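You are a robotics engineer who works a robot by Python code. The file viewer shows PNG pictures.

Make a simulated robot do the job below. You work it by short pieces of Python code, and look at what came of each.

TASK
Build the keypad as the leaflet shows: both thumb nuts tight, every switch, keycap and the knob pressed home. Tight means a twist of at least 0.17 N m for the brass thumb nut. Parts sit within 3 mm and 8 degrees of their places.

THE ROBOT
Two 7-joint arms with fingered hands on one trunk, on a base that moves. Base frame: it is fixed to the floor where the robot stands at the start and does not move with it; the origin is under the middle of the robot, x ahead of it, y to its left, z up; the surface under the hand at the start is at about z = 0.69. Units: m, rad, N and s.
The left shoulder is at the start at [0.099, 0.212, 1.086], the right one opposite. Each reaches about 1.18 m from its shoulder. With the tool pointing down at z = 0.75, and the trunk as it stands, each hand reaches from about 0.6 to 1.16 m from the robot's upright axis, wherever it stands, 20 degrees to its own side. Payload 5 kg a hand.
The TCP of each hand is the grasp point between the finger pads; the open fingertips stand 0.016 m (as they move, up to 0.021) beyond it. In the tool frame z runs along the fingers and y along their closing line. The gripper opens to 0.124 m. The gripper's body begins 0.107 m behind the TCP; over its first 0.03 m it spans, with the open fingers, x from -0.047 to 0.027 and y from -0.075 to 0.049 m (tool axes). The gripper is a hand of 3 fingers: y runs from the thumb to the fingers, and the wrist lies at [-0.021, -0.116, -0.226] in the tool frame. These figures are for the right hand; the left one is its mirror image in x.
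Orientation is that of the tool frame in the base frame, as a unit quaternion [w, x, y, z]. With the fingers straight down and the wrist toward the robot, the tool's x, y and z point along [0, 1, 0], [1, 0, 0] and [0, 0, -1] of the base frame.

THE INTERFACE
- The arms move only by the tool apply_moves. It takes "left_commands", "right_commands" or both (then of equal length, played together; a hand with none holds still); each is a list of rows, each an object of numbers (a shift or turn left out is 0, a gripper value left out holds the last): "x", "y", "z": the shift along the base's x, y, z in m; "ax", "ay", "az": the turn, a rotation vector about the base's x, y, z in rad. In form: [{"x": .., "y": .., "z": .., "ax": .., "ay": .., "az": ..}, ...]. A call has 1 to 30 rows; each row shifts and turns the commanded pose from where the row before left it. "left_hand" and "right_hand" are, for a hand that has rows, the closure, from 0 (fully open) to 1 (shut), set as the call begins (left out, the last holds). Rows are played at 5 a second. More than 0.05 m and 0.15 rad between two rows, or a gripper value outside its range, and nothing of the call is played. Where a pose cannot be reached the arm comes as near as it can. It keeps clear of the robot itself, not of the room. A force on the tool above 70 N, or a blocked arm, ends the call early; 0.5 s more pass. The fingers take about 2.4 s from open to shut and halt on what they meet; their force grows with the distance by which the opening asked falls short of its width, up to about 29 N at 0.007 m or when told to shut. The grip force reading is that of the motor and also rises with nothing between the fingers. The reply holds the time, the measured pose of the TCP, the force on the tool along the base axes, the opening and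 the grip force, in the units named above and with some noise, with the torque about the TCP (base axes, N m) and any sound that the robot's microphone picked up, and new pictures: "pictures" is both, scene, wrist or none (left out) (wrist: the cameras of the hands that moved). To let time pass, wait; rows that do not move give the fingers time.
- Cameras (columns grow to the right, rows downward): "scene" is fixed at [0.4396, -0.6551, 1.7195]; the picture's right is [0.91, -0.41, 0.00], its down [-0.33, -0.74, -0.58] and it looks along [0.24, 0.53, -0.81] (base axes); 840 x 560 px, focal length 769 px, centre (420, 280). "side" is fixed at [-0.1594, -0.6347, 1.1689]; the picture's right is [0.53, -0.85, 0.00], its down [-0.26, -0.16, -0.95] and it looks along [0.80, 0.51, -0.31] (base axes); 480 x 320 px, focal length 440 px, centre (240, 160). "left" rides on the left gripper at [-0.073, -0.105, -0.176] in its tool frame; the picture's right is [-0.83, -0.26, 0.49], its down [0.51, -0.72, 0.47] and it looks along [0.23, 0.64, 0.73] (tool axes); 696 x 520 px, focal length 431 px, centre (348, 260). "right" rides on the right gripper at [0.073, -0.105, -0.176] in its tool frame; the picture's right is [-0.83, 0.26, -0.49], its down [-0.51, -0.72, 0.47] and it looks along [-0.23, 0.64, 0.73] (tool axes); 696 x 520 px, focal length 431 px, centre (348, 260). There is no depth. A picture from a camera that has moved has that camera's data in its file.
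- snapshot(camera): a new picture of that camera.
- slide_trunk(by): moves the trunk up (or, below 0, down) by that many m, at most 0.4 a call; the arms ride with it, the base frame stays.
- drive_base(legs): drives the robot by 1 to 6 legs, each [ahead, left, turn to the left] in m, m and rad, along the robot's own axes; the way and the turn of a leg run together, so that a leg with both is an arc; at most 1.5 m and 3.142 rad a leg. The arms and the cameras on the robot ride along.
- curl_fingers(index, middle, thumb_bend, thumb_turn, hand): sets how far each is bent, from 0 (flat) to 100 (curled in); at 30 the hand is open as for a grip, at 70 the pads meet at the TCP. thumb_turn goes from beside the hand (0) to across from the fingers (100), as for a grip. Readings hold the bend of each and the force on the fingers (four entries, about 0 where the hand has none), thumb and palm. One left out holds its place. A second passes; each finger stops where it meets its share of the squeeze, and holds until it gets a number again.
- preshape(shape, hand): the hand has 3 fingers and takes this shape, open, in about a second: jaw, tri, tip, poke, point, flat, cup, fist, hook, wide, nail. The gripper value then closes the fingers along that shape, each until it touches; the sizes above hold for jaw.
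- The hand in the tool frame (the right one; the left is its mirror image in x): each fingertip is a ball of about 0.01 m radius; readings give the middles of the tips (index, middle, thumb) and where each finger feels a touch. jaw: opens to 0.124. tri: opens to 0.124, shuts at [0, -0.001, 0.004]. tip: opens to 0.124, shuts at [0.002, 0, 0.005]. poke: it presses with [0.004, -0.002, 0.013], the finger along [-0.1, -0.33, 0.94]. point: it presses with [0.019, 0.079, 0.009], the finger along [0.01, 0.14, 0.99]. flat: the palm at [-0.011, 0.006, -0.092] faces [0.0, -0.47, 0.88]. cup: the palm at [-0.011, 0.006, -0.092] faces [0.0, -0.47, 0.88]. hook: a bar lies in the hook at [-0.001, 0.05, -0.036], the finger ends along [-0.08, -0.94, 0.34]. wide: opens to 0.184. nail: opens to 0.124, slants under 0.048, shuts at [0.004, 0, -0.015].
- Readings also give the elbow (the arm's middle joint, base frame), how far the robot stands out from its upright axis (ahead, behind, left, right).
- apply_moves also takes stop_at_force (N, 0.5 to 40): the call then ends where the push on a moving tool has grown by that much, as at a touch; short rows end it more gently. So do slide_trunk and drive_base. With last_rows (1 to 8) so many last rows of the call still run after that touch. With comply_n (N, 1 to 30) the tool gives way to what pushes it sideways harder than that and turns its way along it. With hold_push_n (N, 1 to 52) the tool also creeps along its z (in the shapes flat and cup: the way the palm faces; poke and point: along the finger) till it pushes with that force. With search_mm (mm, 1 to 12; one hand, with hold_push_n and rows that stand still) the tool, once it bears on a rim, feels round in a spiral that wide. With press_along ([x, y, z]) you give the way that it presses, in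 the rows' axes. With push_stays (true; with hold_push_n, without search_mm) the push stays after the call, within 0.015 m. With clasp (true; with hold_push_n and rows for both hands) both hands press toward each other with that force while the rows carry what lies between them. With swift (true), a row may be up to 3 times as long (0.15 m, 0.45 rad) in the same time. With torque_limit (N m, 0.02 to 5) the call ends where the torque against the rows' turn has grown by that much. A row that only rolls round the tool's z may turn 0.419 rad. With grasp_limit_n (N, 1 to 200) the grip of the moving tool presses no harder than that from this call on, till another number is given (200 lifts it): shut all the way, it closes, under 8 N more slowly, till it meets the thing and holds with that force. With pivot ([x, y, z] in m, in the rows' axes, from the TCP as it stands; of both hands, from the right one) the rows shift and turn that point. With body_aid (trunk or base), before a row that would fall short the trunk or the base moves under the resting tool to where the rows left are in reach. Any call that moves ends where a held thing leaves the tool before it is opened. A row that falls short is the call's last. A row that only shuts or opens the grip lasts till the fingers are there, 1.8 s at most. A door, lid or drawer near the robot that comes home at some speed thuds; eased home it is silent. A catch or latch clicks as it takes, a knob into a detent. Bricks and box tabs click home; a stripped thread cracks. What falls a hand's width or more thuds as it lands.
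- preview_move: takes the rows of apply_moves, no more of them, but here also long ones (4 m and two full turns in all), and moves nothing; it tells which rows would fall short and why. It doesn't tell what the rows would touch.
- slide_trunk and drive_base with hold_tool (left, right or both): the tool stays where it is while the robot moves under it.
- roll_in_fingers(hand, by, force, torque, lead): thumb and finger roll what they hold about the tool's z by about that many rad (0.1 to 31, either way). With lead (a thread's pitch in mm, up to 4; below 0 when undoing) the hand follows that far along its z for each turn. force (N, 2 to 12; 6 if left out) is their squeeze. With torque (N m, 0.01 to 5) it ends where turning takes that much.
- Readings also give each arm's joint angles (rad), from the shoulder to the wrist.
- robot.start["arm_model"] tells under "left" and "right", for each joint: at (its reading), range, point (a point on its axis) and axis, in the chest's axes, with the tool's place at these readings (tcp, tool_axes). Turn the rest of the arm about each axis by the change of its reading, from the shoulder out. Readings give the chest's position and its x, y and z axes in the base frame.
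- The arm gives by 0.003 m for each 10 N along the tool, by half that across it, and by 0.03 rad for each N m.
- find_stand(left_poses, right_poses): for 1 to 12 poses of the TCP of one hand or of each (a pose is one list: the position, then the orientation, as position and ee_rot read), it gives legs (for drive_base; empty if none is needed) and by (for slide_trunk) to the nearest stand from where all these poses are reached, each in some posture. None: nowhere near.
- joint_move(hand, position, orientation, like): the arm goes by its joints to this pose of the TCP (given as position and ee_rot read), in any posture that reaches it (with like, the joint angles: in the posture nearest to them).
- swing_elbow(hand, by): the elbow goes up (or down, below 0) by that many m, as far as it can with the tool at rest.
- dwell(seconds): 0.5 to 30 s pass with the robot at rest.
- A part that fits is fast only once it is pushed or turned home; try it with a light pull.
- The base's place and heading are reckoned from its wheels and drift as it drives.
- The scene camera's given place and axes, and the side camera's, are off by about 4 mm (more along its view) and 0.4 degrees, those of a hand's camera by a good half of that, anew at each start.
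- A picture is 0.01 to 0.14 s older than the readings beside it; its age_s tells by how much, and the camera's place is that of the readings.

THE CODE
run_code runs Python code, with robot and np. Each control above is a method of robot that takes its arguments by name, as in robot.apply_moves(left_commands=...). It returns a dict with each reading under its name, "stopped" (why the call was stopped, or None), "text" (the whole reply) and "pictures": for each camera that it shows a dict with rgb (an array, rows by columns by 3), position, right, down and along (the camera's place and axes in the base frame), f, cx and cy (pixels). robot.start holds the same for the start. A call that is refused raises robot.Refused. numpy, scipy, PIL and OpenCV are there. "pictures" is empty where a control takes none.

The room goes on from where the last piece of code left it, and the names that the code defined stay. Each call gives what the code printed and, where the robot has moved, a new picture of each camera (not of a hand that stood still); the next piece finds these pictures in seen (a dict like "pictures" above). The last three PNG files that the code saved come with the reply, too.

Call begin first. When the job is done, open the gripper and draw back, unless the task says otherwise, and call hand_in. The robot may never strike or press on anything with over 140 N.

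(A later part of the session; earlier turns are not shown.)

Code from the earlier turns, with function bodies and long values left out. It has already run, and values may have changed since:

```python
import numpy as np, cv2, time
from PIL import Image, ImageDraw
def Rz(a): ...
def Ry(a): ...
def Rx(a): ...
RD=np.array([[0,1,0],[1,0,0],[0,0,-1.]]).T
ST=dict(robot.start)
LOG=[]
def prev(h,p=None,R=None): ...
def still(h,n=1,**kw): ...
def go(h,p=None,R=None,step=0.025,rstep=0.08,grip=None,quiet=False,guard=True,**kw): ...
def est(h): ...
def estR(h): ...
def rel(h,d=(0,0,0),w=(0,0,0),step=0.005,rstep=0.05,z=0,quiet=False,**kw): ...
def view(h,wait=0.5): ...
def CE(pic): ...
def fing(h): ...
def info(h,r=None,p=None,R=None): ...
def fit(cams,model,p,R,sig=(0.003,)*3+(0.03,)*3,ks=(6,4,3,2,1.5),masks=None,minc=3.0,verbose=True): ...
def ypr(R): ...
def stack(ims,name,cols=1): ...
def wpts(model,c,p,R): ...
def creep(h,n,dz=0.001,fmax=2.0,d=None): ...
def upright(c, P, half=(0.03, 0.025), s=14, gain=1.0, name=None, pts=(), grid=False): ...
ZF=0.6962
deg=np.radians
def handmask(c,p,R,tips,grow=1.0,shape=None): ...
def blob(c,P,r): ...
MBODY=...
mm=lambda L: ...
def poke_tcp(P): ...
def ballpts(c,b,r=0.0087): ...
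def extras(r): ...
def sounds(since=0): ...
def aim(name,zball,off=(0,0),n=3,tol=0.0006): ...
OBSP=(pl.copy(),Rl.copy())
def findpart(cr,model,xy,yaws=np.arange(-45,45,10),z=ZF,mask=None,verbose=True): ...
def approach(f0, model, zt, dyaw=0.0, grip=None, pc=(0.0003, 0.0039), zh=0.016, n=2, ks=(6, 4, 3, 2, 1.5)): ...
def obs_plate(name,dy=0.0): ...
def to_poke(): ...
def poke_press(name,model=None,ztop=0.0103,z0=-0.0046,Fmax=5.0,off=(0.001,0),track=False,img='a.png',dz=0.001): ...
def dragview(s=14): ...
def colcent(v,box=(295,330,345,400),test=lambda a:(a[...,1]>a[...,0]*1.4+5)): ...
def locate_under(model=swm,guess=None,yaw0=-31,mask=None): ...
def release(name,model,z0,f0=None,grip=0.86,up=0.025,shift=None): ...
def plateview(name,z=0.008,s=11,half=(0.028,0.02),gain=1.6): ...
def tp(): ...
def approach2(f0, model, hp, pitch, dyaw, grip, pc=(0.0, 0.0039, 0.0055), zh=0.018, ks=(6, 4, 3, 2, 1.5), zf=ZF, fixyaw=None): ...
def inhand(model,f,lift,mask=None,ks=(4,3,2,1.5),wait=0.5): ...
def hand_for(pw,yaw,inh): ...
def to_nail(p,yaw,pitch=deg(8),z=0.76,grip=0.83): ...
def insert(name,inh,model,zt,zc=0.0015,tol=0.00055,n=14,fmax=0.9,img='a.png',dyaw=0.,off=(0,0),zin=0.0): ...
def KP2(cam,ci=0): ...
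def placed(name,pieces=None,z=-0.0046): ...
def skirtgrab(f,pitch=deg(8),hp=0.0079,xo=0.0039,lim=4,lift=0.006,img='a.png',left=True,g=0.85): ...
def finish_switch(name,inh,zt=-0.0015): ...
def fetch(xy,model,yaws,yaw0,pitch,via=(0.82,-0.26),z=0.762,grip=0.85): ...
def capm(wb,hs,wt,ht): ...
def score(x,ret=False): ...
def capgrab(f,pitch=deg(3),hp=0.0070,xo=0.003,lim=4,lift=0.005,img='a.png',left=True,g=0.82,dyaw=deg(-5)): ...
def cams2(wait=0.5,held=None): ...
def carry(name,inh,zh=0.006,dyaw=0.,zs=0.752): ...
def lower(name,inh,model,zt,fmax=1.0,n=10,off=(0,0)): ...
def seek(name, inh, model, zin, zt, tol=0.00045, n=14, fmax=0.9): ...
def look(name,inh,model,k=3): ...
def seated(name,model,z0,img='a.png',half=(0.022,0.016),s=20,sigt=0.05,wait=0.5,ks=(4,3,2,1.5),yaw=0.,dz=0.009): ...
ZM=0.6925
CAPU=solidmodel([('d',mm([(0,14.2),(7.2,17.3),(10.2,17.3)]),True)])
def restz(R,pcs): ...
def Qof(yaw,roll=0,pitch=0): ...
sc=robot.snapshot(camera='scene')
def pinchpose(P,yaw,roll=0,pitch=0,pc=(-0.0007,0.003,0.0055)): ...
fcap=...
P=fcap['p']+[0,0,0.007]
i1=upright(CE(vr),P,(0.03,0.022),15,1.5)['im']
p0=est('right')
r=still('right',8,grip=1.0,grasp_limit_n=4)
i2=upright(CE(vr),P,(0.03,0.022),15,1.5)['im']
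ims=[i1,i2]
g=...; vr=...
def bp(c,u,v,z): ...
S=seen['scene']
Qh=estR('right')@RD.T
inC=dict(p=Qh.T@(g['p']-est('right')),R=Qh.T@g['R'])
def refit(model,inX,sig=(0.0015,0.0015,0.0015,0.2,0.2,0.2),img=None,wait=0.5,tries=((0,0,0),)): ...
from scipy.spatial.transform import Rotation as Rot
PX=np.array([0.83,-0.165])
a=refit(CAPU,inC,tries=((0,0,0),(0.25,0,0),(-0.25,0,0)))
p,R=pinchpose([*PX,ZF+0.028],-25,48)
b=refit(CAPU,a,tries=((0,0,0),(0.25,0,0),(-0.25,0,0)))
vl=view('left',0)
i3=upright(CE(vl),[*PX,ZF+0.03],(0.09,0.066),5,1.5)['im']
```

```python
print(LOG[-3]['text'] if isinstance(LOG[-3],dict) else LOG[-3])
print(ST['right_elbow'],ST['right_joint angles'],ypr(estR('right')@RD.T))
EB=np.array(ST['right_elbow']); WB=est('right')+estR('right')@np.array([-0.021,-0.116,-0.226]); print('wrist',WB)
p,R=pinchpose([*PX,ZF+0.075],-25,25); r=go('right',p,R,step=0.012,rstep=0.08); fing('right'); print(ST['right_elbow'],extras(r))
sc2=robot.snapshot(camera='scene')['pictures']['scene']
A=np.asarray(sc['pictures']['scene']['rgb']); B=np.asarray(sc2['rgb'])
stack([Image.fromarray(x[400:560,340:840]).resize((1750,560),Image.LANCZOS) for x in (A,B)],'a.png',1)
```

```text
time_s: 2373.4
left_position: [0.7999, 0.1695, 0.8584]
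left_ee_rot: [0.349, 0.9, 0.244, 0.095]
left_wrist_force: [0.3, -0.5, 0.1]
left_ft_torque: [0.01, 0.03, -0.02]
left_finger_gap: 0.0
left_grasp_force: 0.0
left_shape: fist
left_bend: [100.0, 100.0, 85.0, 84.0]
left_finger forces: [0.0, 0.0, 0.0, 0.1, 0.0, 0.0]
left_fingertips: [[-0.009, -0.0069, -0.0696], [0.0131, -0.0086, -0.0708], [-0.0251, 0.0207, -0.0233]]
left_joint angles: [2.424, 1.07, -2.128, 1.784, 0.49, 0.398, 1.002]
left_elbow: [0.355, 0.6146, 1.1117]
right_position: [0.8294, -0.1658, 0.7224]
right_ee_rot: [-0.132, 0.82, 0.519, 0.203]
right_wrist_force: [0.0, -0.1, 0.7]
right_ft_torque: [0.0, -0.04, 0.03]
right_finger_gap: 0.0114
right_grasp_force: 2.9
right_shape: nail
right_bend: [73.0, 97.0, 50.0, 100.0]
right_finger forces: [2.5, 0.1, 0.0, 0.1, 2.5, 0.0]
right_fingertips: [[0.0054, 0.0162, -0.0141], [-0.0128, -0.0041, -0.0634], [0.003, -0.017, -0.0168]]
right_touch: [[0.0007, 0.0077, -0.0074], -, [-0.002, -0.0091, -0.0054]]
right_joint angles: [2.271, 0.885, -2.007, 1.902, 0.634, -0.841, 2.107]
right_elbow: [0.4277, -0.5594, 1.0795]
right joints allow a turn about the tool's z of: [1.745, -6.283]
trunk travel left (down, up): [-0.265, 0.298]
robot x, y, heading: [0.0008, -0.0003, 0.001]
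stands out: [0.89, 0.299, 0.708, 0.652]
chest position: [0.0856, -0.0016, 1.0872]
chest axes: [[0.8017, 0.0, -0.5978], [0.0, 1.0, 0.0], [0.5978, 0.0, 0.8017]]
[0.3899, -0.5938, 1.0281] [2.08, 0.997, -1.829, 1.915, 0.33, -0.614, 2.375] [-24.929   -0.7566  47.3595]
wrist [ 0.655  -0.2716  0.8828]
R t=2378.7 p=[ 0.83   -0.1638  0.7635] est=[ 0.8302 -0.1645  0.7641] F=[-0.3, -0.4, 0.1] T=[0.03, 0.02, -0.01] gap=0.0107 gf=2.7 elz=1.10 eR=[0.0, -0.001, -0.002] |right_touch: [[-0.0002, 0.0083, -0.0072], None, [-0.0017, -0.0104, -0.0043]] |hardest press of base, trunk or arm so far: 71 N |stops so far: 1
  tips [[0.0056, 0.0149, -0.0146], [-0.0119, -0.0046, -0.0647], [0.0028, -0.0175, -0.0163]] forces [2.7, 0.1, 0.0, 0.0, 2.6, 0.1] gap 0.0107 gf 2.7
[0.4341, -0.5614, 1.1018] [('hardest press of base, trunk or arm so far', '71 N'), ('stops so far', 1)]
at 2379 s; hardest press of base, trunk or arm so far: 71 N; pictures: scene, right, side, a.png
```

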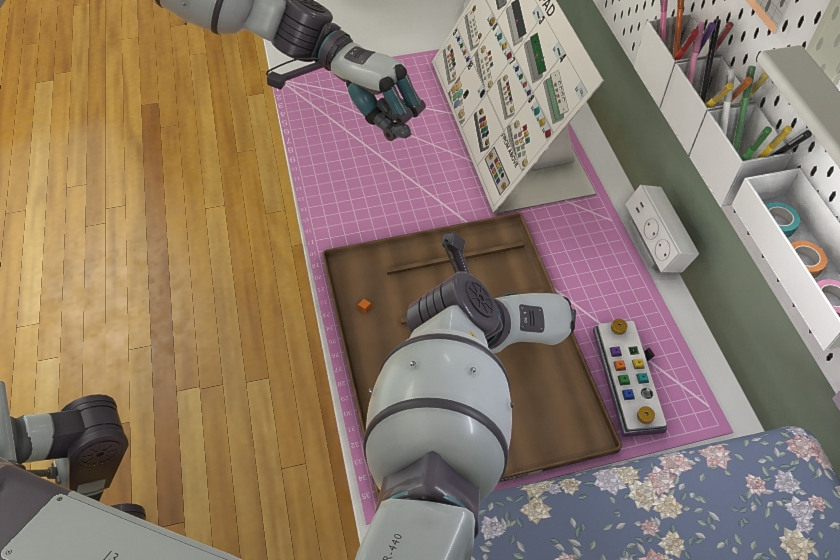

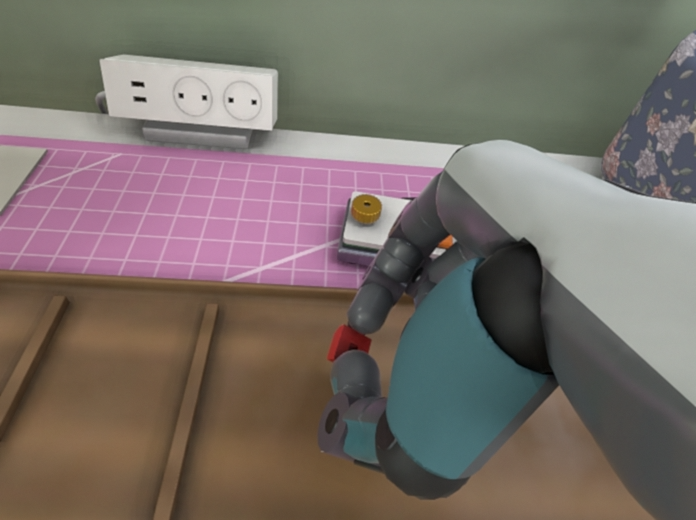

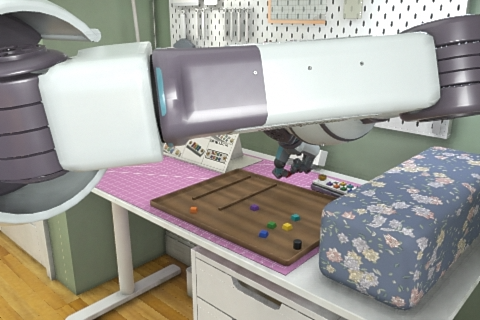

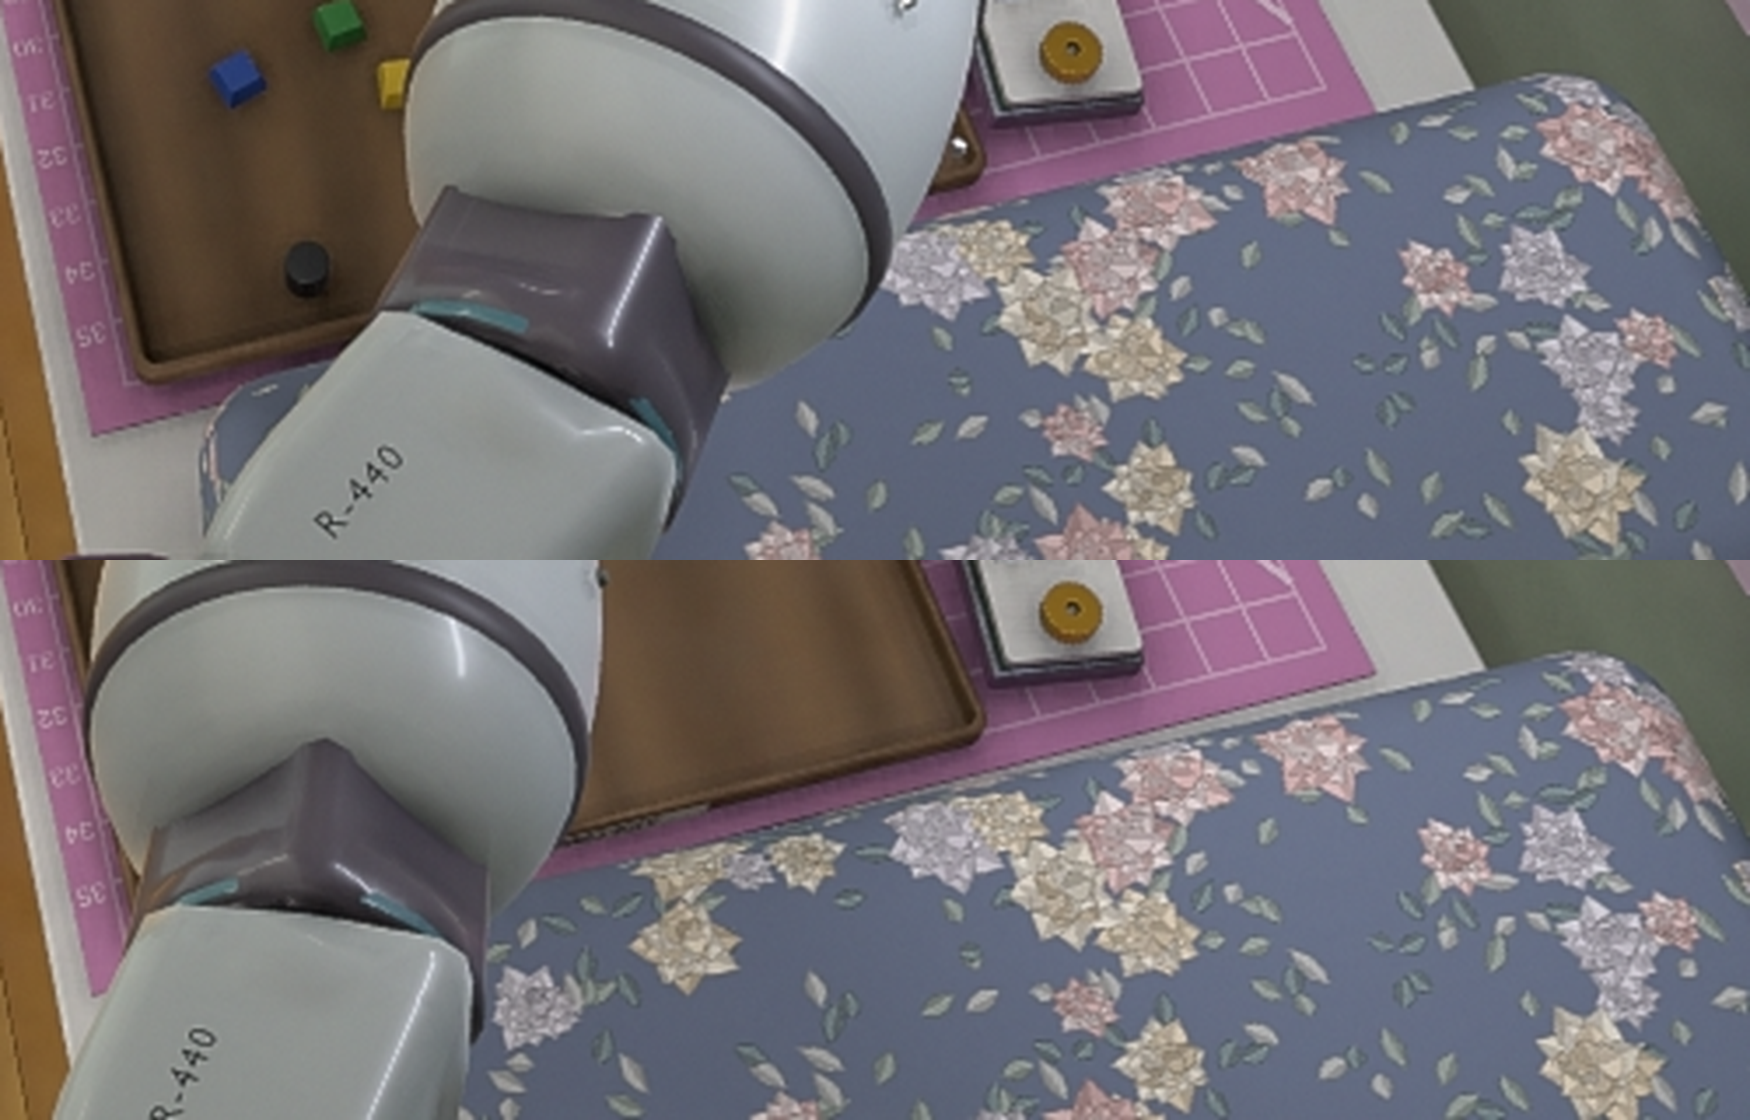

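```python
WR=np.array([-0.021,-0.116,-0.226])
def clr(p=None,R=None,E=None):
    # least gap of the right forearm to the flowered cover and to the table
    p=est('right') if p is None else p; R=estR('right') if R is None else R; E=np.array(ST['right_elbow'] if E is None else E)
    W=p+R@WR; u=(E-W)/np.linalg.norm(E-W); out=[]; tab=[]
    for s,r in ((0,0.06),(0.05,0.06),(0.1,0.078),(0.15,0.085),(0.2,0.078),(0.27,0.06),(0.35,0.065),(0.43,0.075)):
        q=W+u*s; dy=max(0,(q[1]+0.372+0.19*(q[0]-0.53))*0.982); dz=max(0,q[2]-0.845); dx=max(0,0.49-q[0])
        out.append(np.sqrt(dx*dx+dy*dy+dz*dz)-r); tab.append(q[2]-r-0.71)
    return round(min(out),3),round(min(tab),3),np.round(W,3)
print('now',clr())
pb,Rb=pinchpose([*PX,ZF+0.028],-25,48); print('at the touch',clr(pb,Rb,[0.39,-0.594,1.005]))
PX=np.array([0.85,-0.21])
for ya in (0,15,30):
    for ro in (5,-62):
        p,R=pinchpose([*PX,ZF+0.01],ya,ro); print(ya,ro,'cam',np.round(p+R@np.array([0.073,-0.105,-0.176]),3),clr(p,R,[0.45,-0.5,1.03])); prev('right',p,R)
```

```text
now (np.float64(0.085), np.float64(0.19), array([ 0.676, -0.219,  0.96 ]))
at the touch (np.float64(-0.024), np.float64(0.084), array([ 0.649, -0.279,  0.854]))
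0 5 cam [ 0.746 -0.155  0.882] (np.float64(0.042), np.float64(0.154), array([ 0.735, -0.253,  0.924]))
every row is in reach
right fingertips at the last pose, as now bent (base frame): [[0.866, -0.209, 0.716], [0.847, -0.23, 0.765], [0.833, -0.211, 0.718]]
0 -62 cam [ 0.746 -0.027  0.724] (np.float64(0.057), np.float64(0.061), array([ 0.735, -0.027,  0.831]))
every row is in reach
right fingertips at the last pose, as now bent (base frame): [[0.867, -0.202, 0.709], [0.848, -0.165, 0.748], [0.834, -0.201, 0.712]]
15 5 cam [ 0.735 -0.184  0.882] (np.float64(0.038), np.float64(0.154), array([ 0.75 , -0.281,  0.924]))
every row is in reach
right fingertips at the last pose, as now bent (base frame): [[0.865, -0.205, 0.716], [0.852, -0.231, 0.765], [0.834, -0.216, 0.718]]
15 -62 cam [ 0.702 -0.06   0.724] (np.float64(0.053), np.float64(0.061), array([ 0.691, -0.063,  0.831]))
every row is in reach
right fingertips at the last pose, as now bent (base frame): [[0.863, -0.198, 0.709], [0.835, -0.167, 0.748], [0.831, -0.206, 0.712]]
30 5 cam [ 0.732 -0.215  0.882] (np.float64(0.035), np.float64(0.154), array([ 0.772, -0.305,  0.924]))
every row is in reach
right fingertips at the last pose, as now bent (base frame): [[0.863, -0.202, 0.716], [0.858, -0.23, 0.765], [0.836, -0.22, 0.718]]
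30 -62 cam [ 0.668 -0.103  0.724] (np.float64(0.048), np.float64(0.061), array([ 0.658, -0.109,  0.831]))
every row is in reach
right fingertips at the last pose, as now bent (base frame): [[0.86, -0.195, 0.71], [0.825, -0.172, 0.749], [0.831, -0.211, 0.712]]
at 2379 s; hardest press of base, trunk or arm so far: 71 N; pictures: scene, side
```

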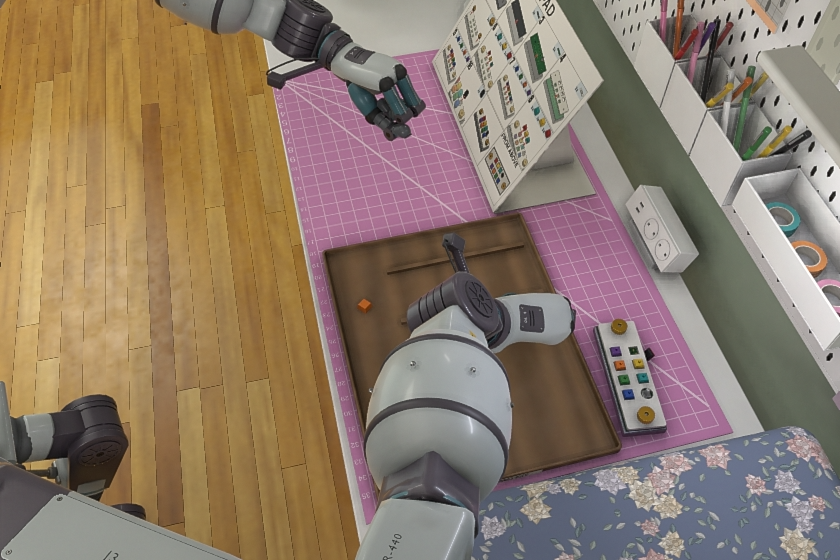

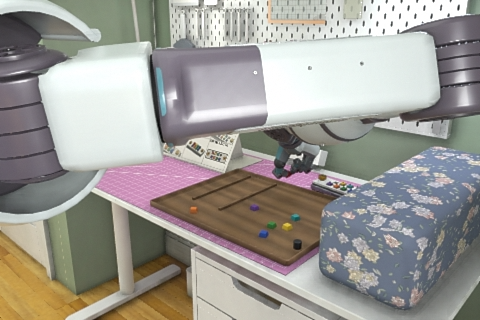

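```python
def sgo(p,R,n=4,minc=0.025,**kw):
    p0,R0=est('right'),estR('right'); w=Rot.from_matrix(R@R0.T).as_rotvec(); r=None
    for i in range(1,n+1):
        pi=p0+(np.asarray(p)-p0)*i/n; Ri=Rot.from_rotvec(w*i/n).as_matrix()@R0
        c=clr(pi,Ri)
        if min(c[:2])<minc: print('  next stage too near',c); return None
        r=go('right',pi,Ri,quiet=True,**{'step':0.012,'rstep':0.07,**kw}); c=clr()
        print('  stage',i,'gap to cover %.3f table %.3f'%c[:2],'elbow',ST['right_elbow'],r['stopped'] or '')
        if r['stopped'] or min(c[:2])<minc: return None
    return r
PX=np.array([0.825,-0.20])
p,R=pinchpose([*PX,ZF+0.065],0,0); r=sgo(p,R,1)
if r:
    p,R=pinchpose([*PX,ZF+0.05],0,-62); r=sgo(p,R,5)
info('right'); fing('right')
b=refit(CAPU,b,tries=((0,0,0),(0.15,0,0),(-0.15,0,0)))
vl=view('left',0); i3=upright(CE(vl),[0.79,-0.12,ZF+0.05],(0.15,0.11),3,1.5)['im']
stack(b['ims']+[i3],'a.png',2)
```

```text
stage 1 gap to cover 0.119 table 0.213 elbow [0.4441, -0.5376, 1.1546] 
  stage 1 gap to cover 0.138 table 0.210 elbow [0.4746, -0.5021, 1.1654] 
  stage 2 gap to cover 0.153 table 0.197 elbow [0.496, -0.467, 1.161] 
  stage 3 gap to cover 0.166 table 0.174 elbow [0.5241, -0.4252, 1.1549] 
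  stage 4 gap to cover 0.179 table 0.140 elbow [0.5447, -0.3831, 1.1495] 
  stage 5 gap to cover 0.193 table 0.101 elbow [0.5628, -0.3401, 1.1393] 
R t=2389.3 p=[ 0.8253 -0.2069  0.7469] est=[ 0.8256 -0.2065  0.7465] F=[-0.9, 0.0, 0.7] T=[0.01, 0.0, 0.02] gap=0.0112 gf=2.9 elz=1.14
  tips [[0.0056, 0.0149, -0.0146], [-0.0123, -0.0037, -0.064], [0.0035, -0.0163, -0.0158]] forces [3.1, 0.0, 0.0, 0.0, 3.1, 0.1] gap 0.0112 gf 2.9
  in hand [-0.4  5.1 -1.5] [-85.1   8.    0.6] axis [0.   0.81 0.59] inl 53 55
at 2390 s; hardest press of base, trunk or arm so far: 71 N; pictures: scene, right, side, a.png
```

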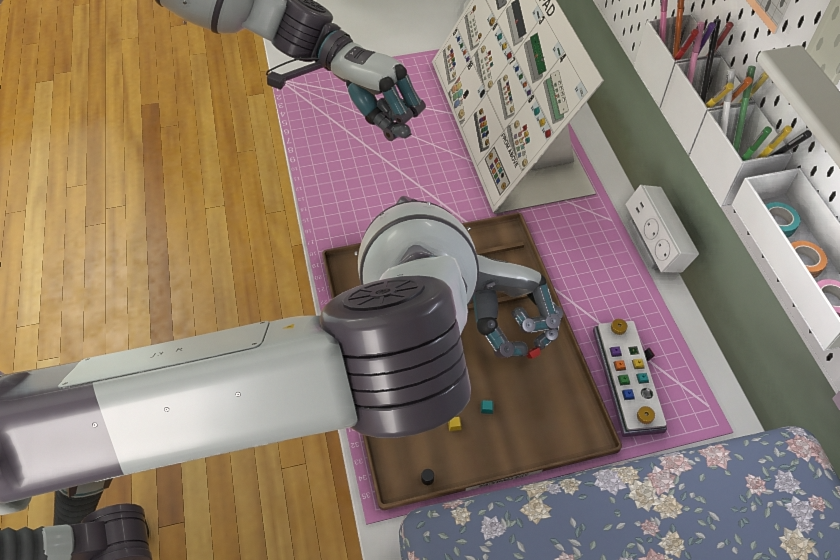

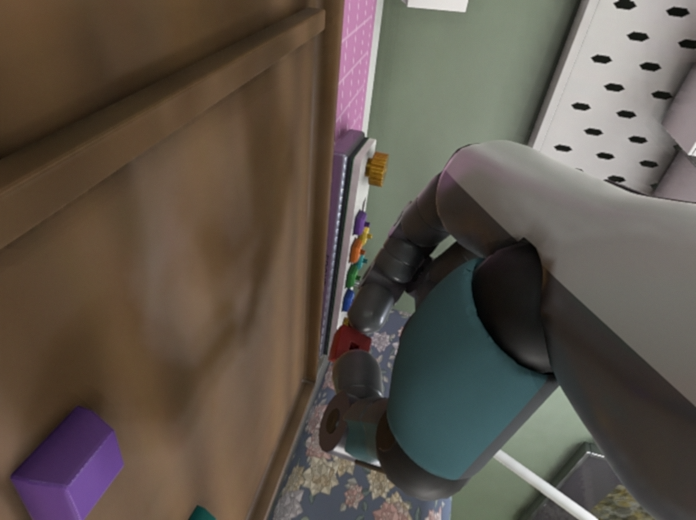

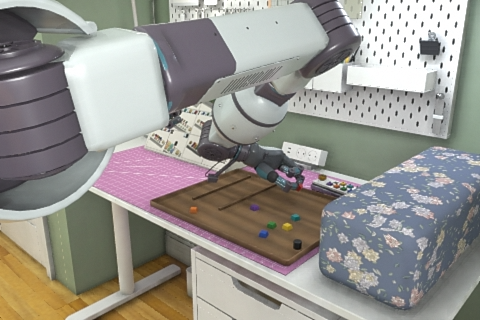

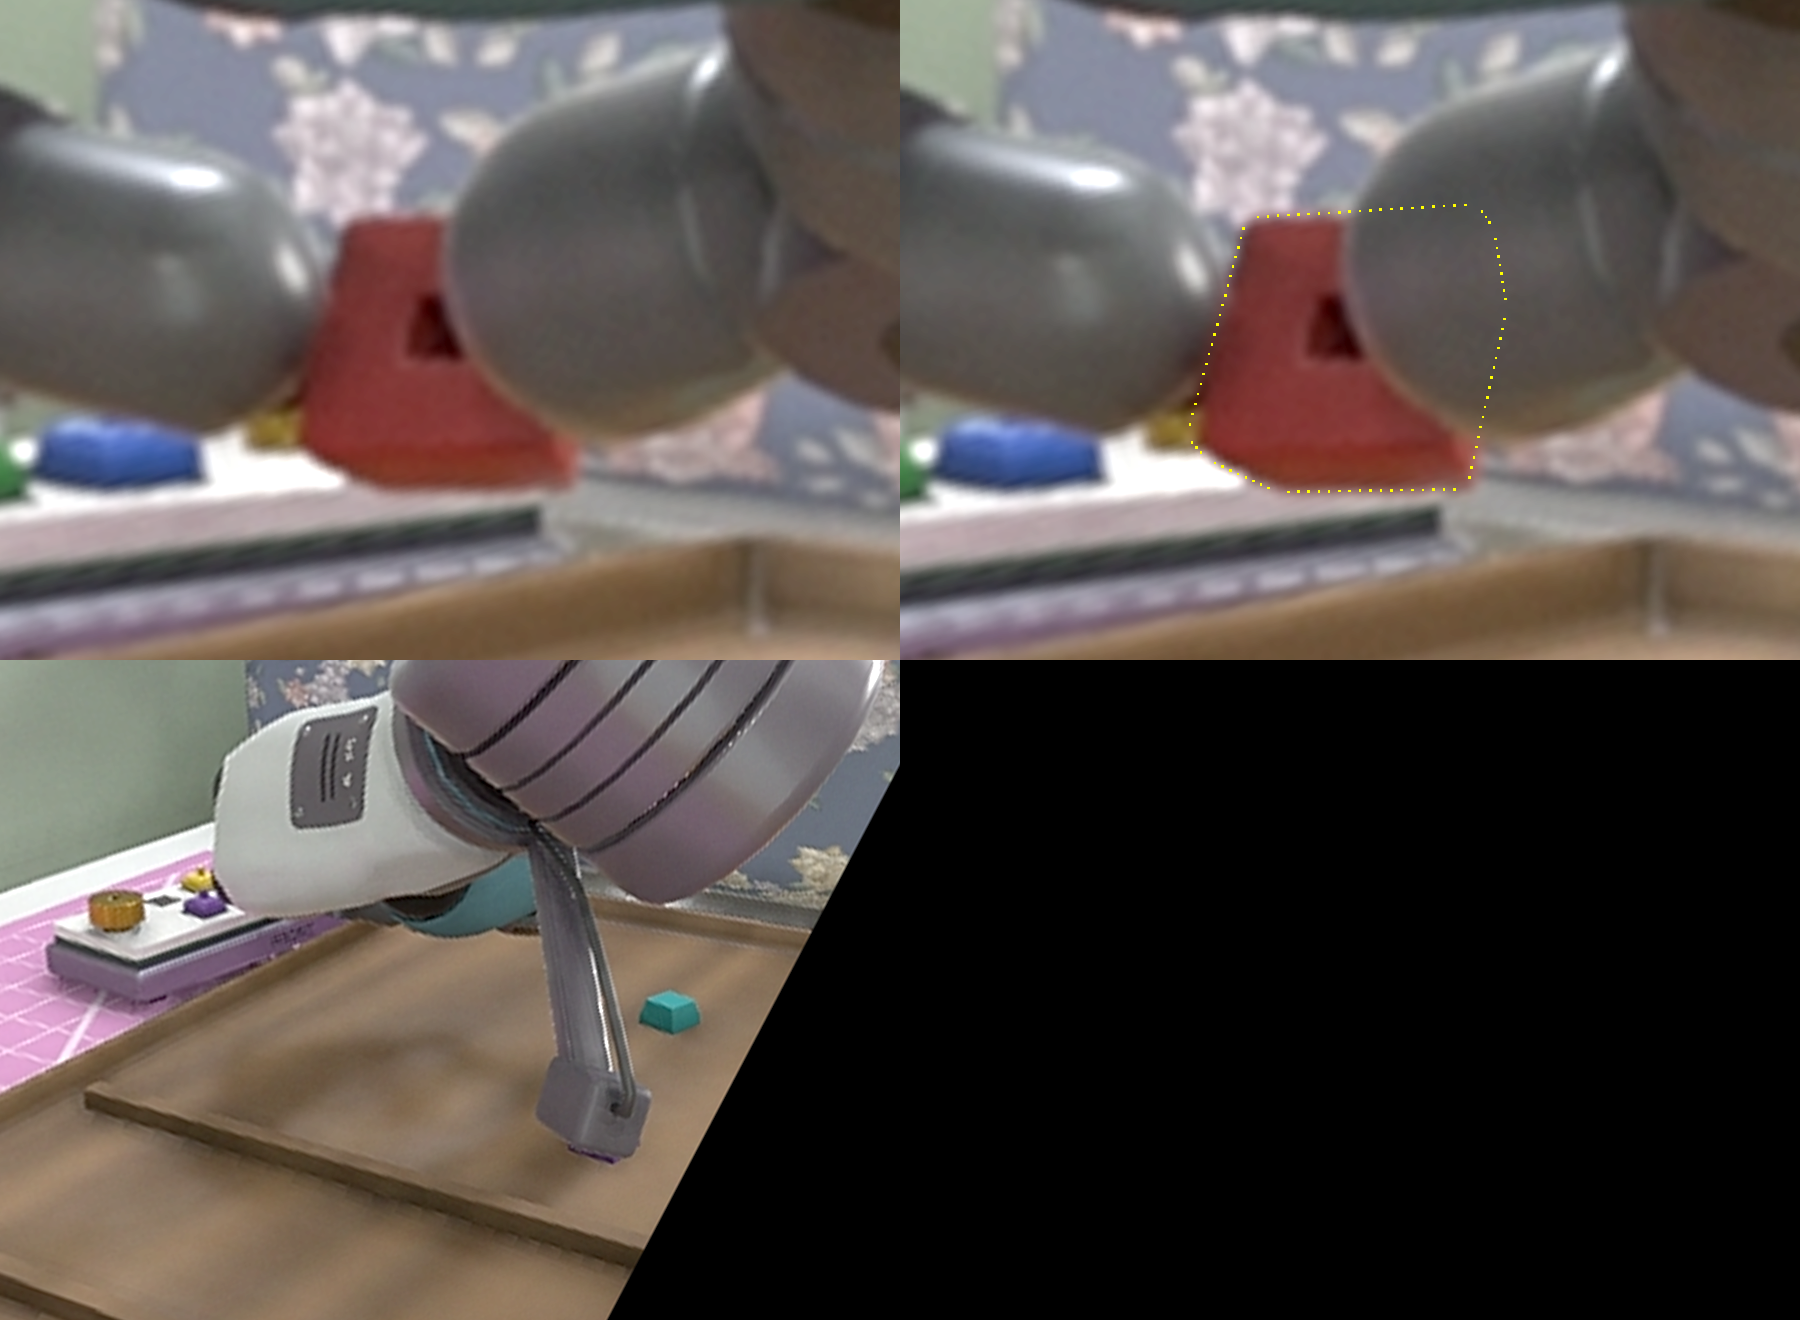

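```python
Qf=Ry(deg(1.5))@Qof(0,-64); print('thumb side',Qf@np.array([-0.1,0,0]))
pc=np.array([-0.0007,0.003,0.0055])
p=np.array([*PX,ZF+0.025])-Qf@pc; r=sgo(p,Qf@RD,1,step=0.006,stop_at_force=2)
p=np.array([*PX,ZF+0.0145])-Qf@pc; r=go('right',p,Qf@RD,step=0.002,stop_at_force=1.5)
if not r['stopped']: F=creep('right',6,dz=0.001,fmax=0.5)
fing('right'); print(ST['right_ft_torque'],clr())
b=refit(CAPU,b); print(b['g']['p'][2]-restz(b['g']['R'],[('d',[(0,0.0142),(0.0072,0.0173),(0.0102,0.0173)],True)])-ZF)
vl=view('left',0); i3=upright(CE(vl),[0.76,-0.08,ZF+0.02],(0.12,0.088),3.75,1.5)['im']
stack(b['ims']+[i3],'a.png',2)
```

```text
thumb side [-0.1     0.      0.0026]
  stage 1 gap to cover 0.186 table 0.072 elbow [0.5675, -0.3234, 1.1219] 
R t=2393.0 p=[ 0.8241 -0.2056  0.7093] est=[ 0.8253 -0.2061  0.7106] F=[0.3, 1.4, -0.3] T=[-0.02, 0.02, 0.03] gap=0.0112 gf=3.1 elz=1.11 eR=[0.002, -0.002, 0.001] |right_touch: [[-0.0003, 0.0072, -0.0065], None, [-0.0022, -0.0093, -0.0061]] |hardest press of base, trunk or arm so far: 71 N |stops so far: 1
   z=0.7095 F [ 0.24  0.56 -0.28] gap 0.0112 []
   z=0.7086 F [0.97 0.22 0.63] gap 0.0112 []
  tips [[0.0056, 0.0149, -0.0146], [-0.0123, -0.0037, -0.064], [0.0035, -0.0163, -0.0158]] forces [3.3, 0.1, 0.0, 0.1, 3.1, 0.0] gap 0.0112 gf 3.2
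[0.03, 0.0, 0.01] (np.float64(0.176), np.float64(0.06), array([ 0.712, -0.013,  0.83 ]))
  in hand [-0.1  4.3 -1.7] [-85.8   2.2   3.6] axis [-0.05  0.88  0.48] inl 53 56
0.0011394816920701212
at 2396 s; hardest press of base, trunk or arm so far: 71 N; pictures: scene, right, side, a.png
```

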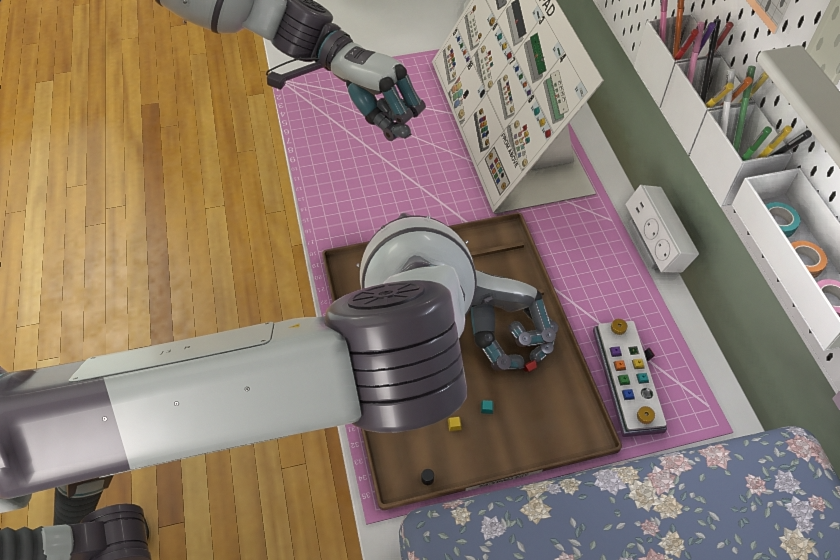

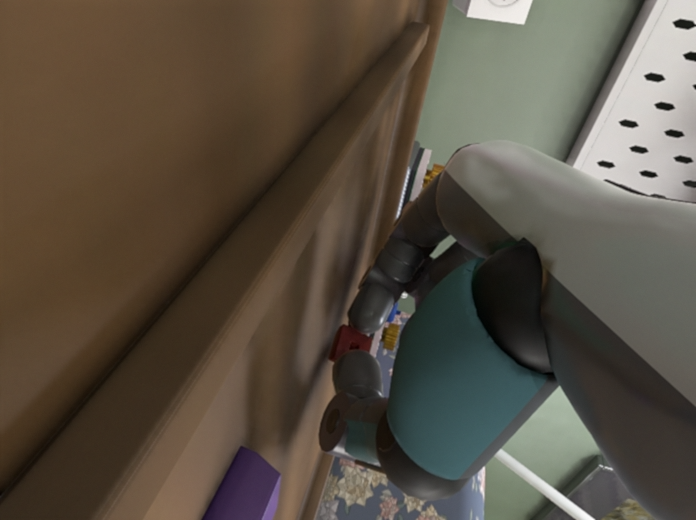

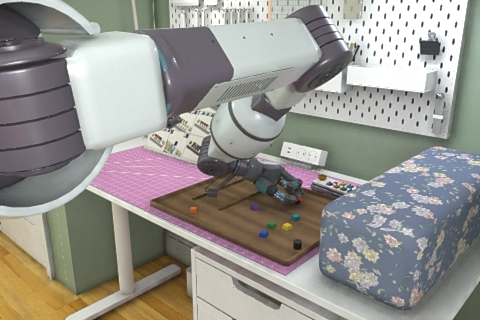

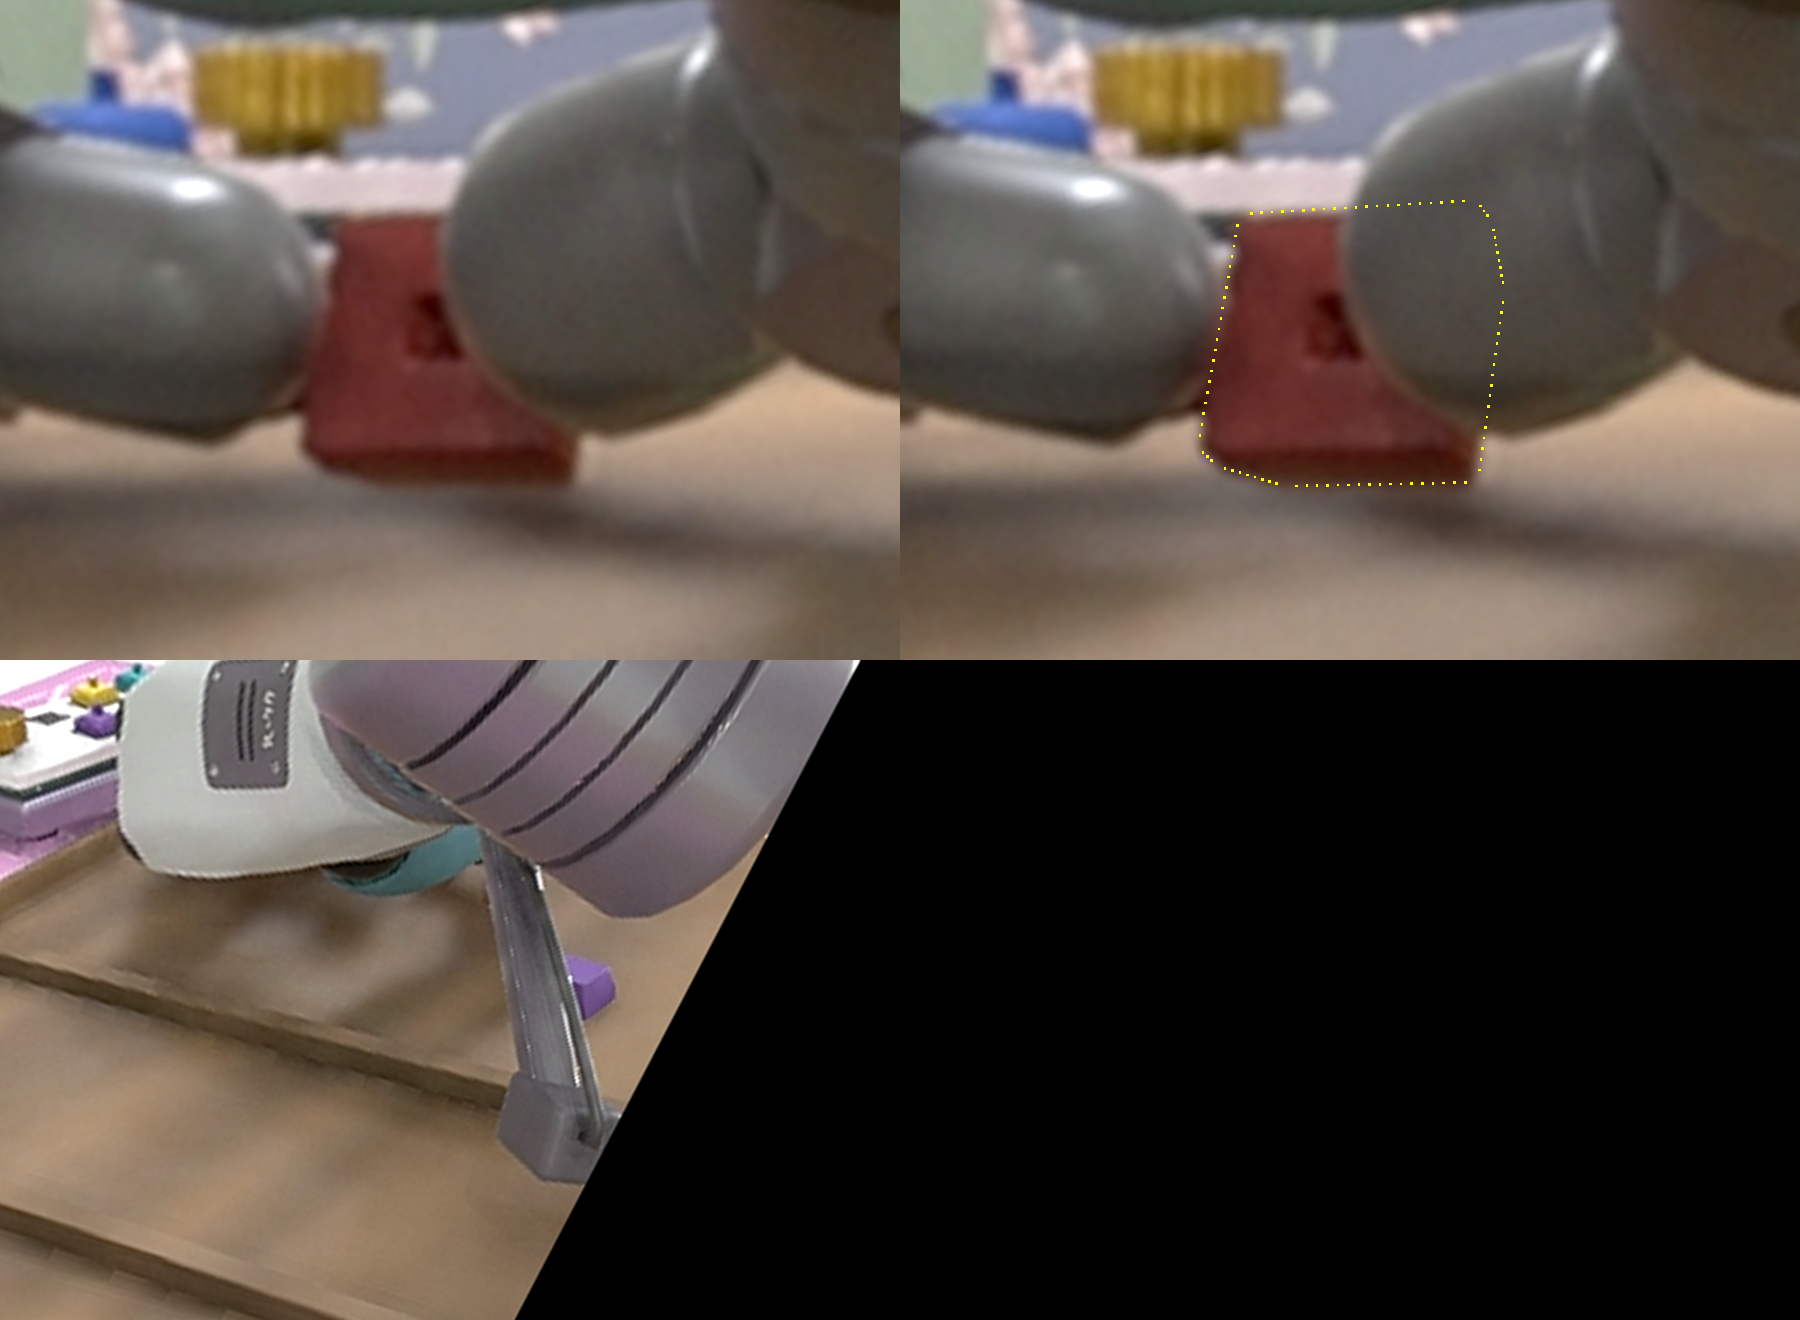

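```python
r=still('right',5,grip=0.78); fing('right'); print(extras(r))
vr=view('right'); i1=upright(CE(vr),[*PX,ZF+0.009],(0.03,0.022),15,1.7)['im']
rel('right',(0,0,0.025),step=0.004,quiet=True)
p,R=pinchpose([*PX,ZF+0.04],0,0); r=sgo(p,R,3)
vr=view('right'); cr=CE(vr); mk=handmask(cr,est('right'),estR('right'),vr['tips'])|MBODY
CAPUP=[('d',[(0,0.0142),(0.0072,0.0173),(0.0102,0.0173)],True)]
def restfit(cr,model,pcs,xy,tilt,yaws,mk,hc=0.005,z=ZF):
    # a part that lies tipped by `tilt` about the x axis, then turned by a yaw; xy is under its middle
    best=None
    for a in yaws:
        R0=Rz(deg(a))@Rx(deg(tilt)); p0=np.array([xy[0],xy[1],0])-R0@[0,0,hc]; p0[2]=z+restz(R0,pcs)
        g=fit([cr],model,p0,R0,sig=(0.004,0.004,0.0002,0.01,0.01,0.15),masks=[mk],verbose=False)
        if best is None or g['inl']>best['inl']: best=g
    best['c']=best['p']+best['R']@[0,0,hc]; print('  middle',best['c'],'ypr',np.round(ypr(best['R']),1),'inl',best['inl'],best['n']); return best
g=restfit(cr,CAPU,CAPUP,PX+[0,0.003],-78,(-10,0,10,20),mk,hc=0.0054)
stack([i1,upright(cr,g['c'],(0.03,0.022),15,1.5,pts=[wpts(CAPU,cr,g['p'],g['R'])])['im']],'a.png',2)
```

```text
tips [[0.0044, 0.0227, -0.0138], [-0.013, -0.0043, -0.0565], [0.002, -0.0254, -0.0156]] forces [0.0, 0.0, 0.0, 0.0, 0.1, 0.1] gap 0.0263 gf 0.1
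[('hardest press of base, trunk or arm so far', '71 N'), ('stops so far', 1)]
  stage 1 gap to cover 0.161 table 0.145 elbow [0.5344, -0.4091, 1.139] 
  stage 2 gap to cover 0.128 table 0.181 elbow [0.4929, -0.4858, 1.1291] 
  stage 3 gap to cover 0.085 table 0.187 elbow [0.4437, -0.5451, 1.1017] 
  middle [ 0.8242 -0.1974  0.7043] ypr [-27.    0.1 -78.2] inl 56 98
at 2406 s; hardest press of base, trunk or arm so far: 71 N; pictures: scene, right, side, a.png
```

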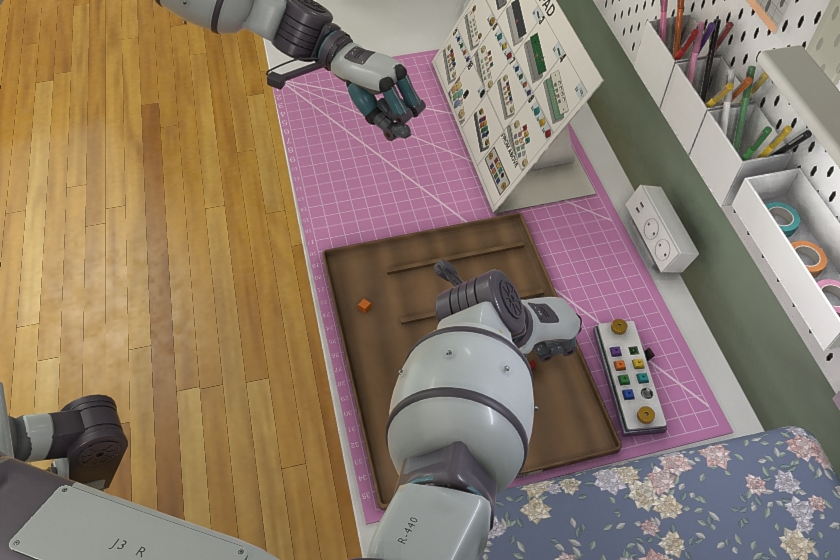

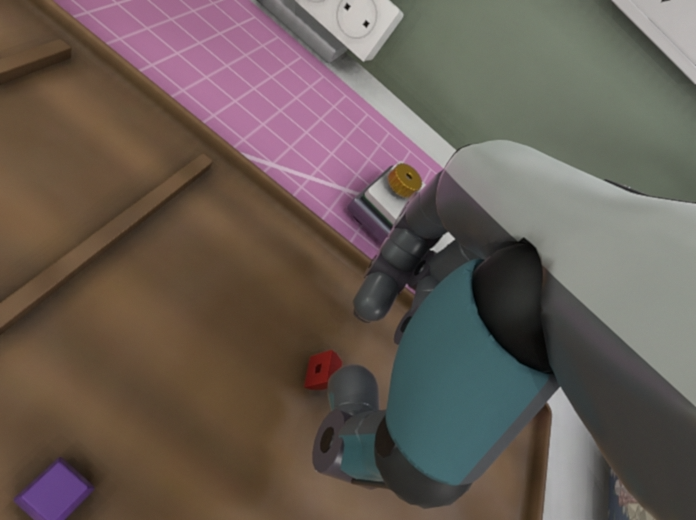

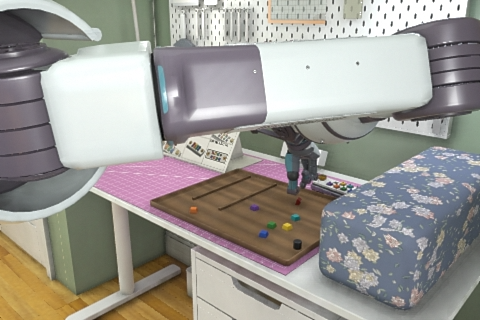

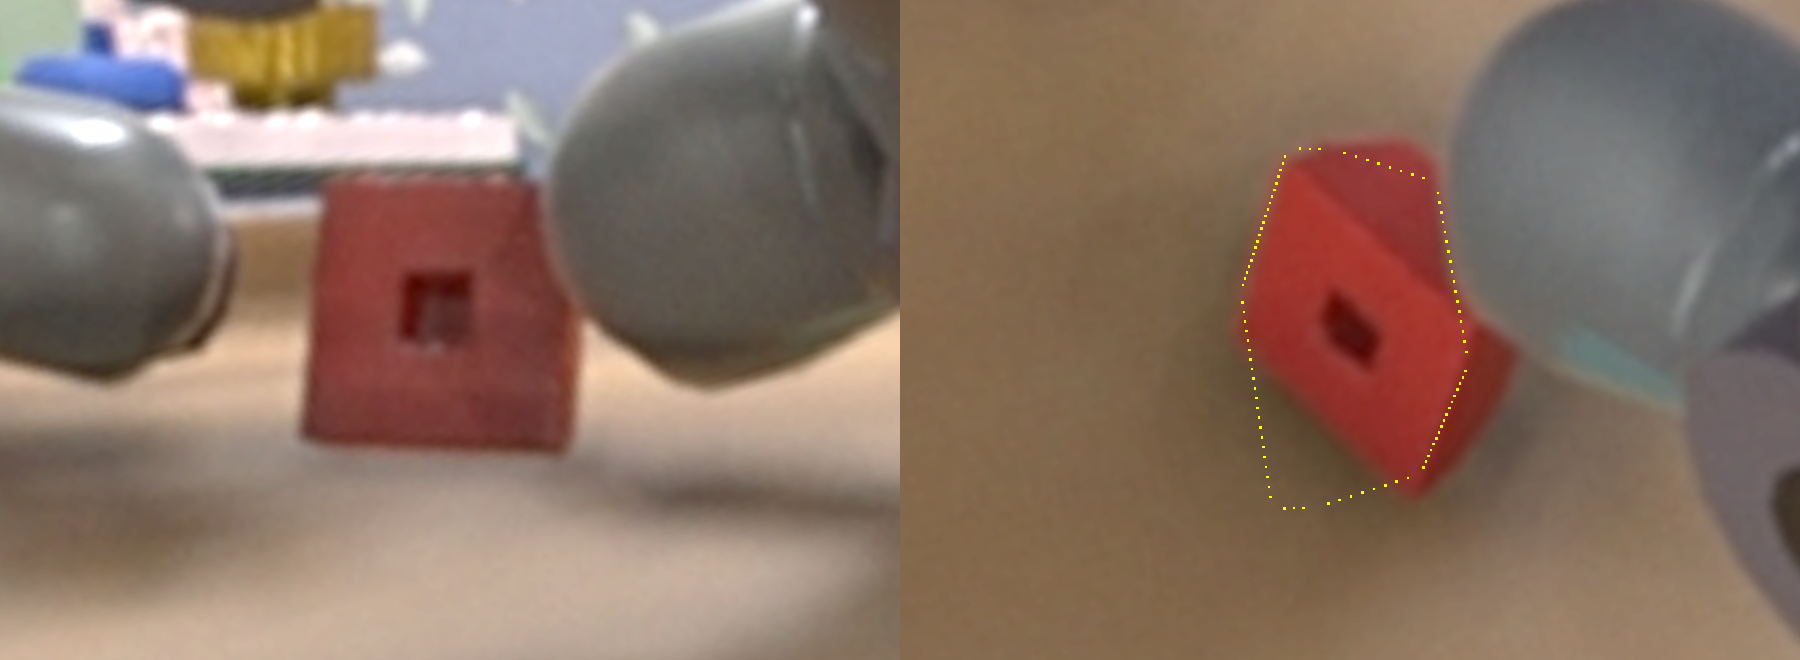

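```python
def restfit(cr,model,pcs,xy,tilt,yaws,mk,hc=0.005,z=ZF,grid=(-0.003,0,0.003)):
    best=None
    for a in yaws:
      for dx in grid:
       for dy in grid:
        R0=Rz(deg(a))@Rx(deg(tilt)); p0=np.array([xy[0]+dx,xy[1]+dy,0])-R0@[0,0,hc]; p0[2]=z+restz(R0,pcs)
        g=fit([cr],model,p0,R0,sig=(0.003,0.003,0.0002,0.01,0.01,0.1),masks=[mk],ks=(4,3,2,1.5),verbose=False)
        if best is None or g['inl']>best['inl']: best=g
    best['c']=best['p']+best['R']@[0,0,hc]; print('  middle',best['c'],'ypr',np.round(ypr(best['R']),1),'inl',best['inl'],best['n']); return best
g=restfit(cr,CAPU,CAPUP,PX+[0.001,-0.001],-78,(0,10,20),mk,hc=0.0054)
upright(cr,g['c'],(0.03,0.022),15,1.5,pts=[wpts(CAPU,cr,g['p'],g['R'])],name='a.png');
```

```text
middle [ 0.824  -0.2009  0.7043] ypr [  7.7  -0.1 -77.9] inl 75 76
at 2406 s; hardest press of base, trunk or arm so far: 71 N; pictures: a.png
```

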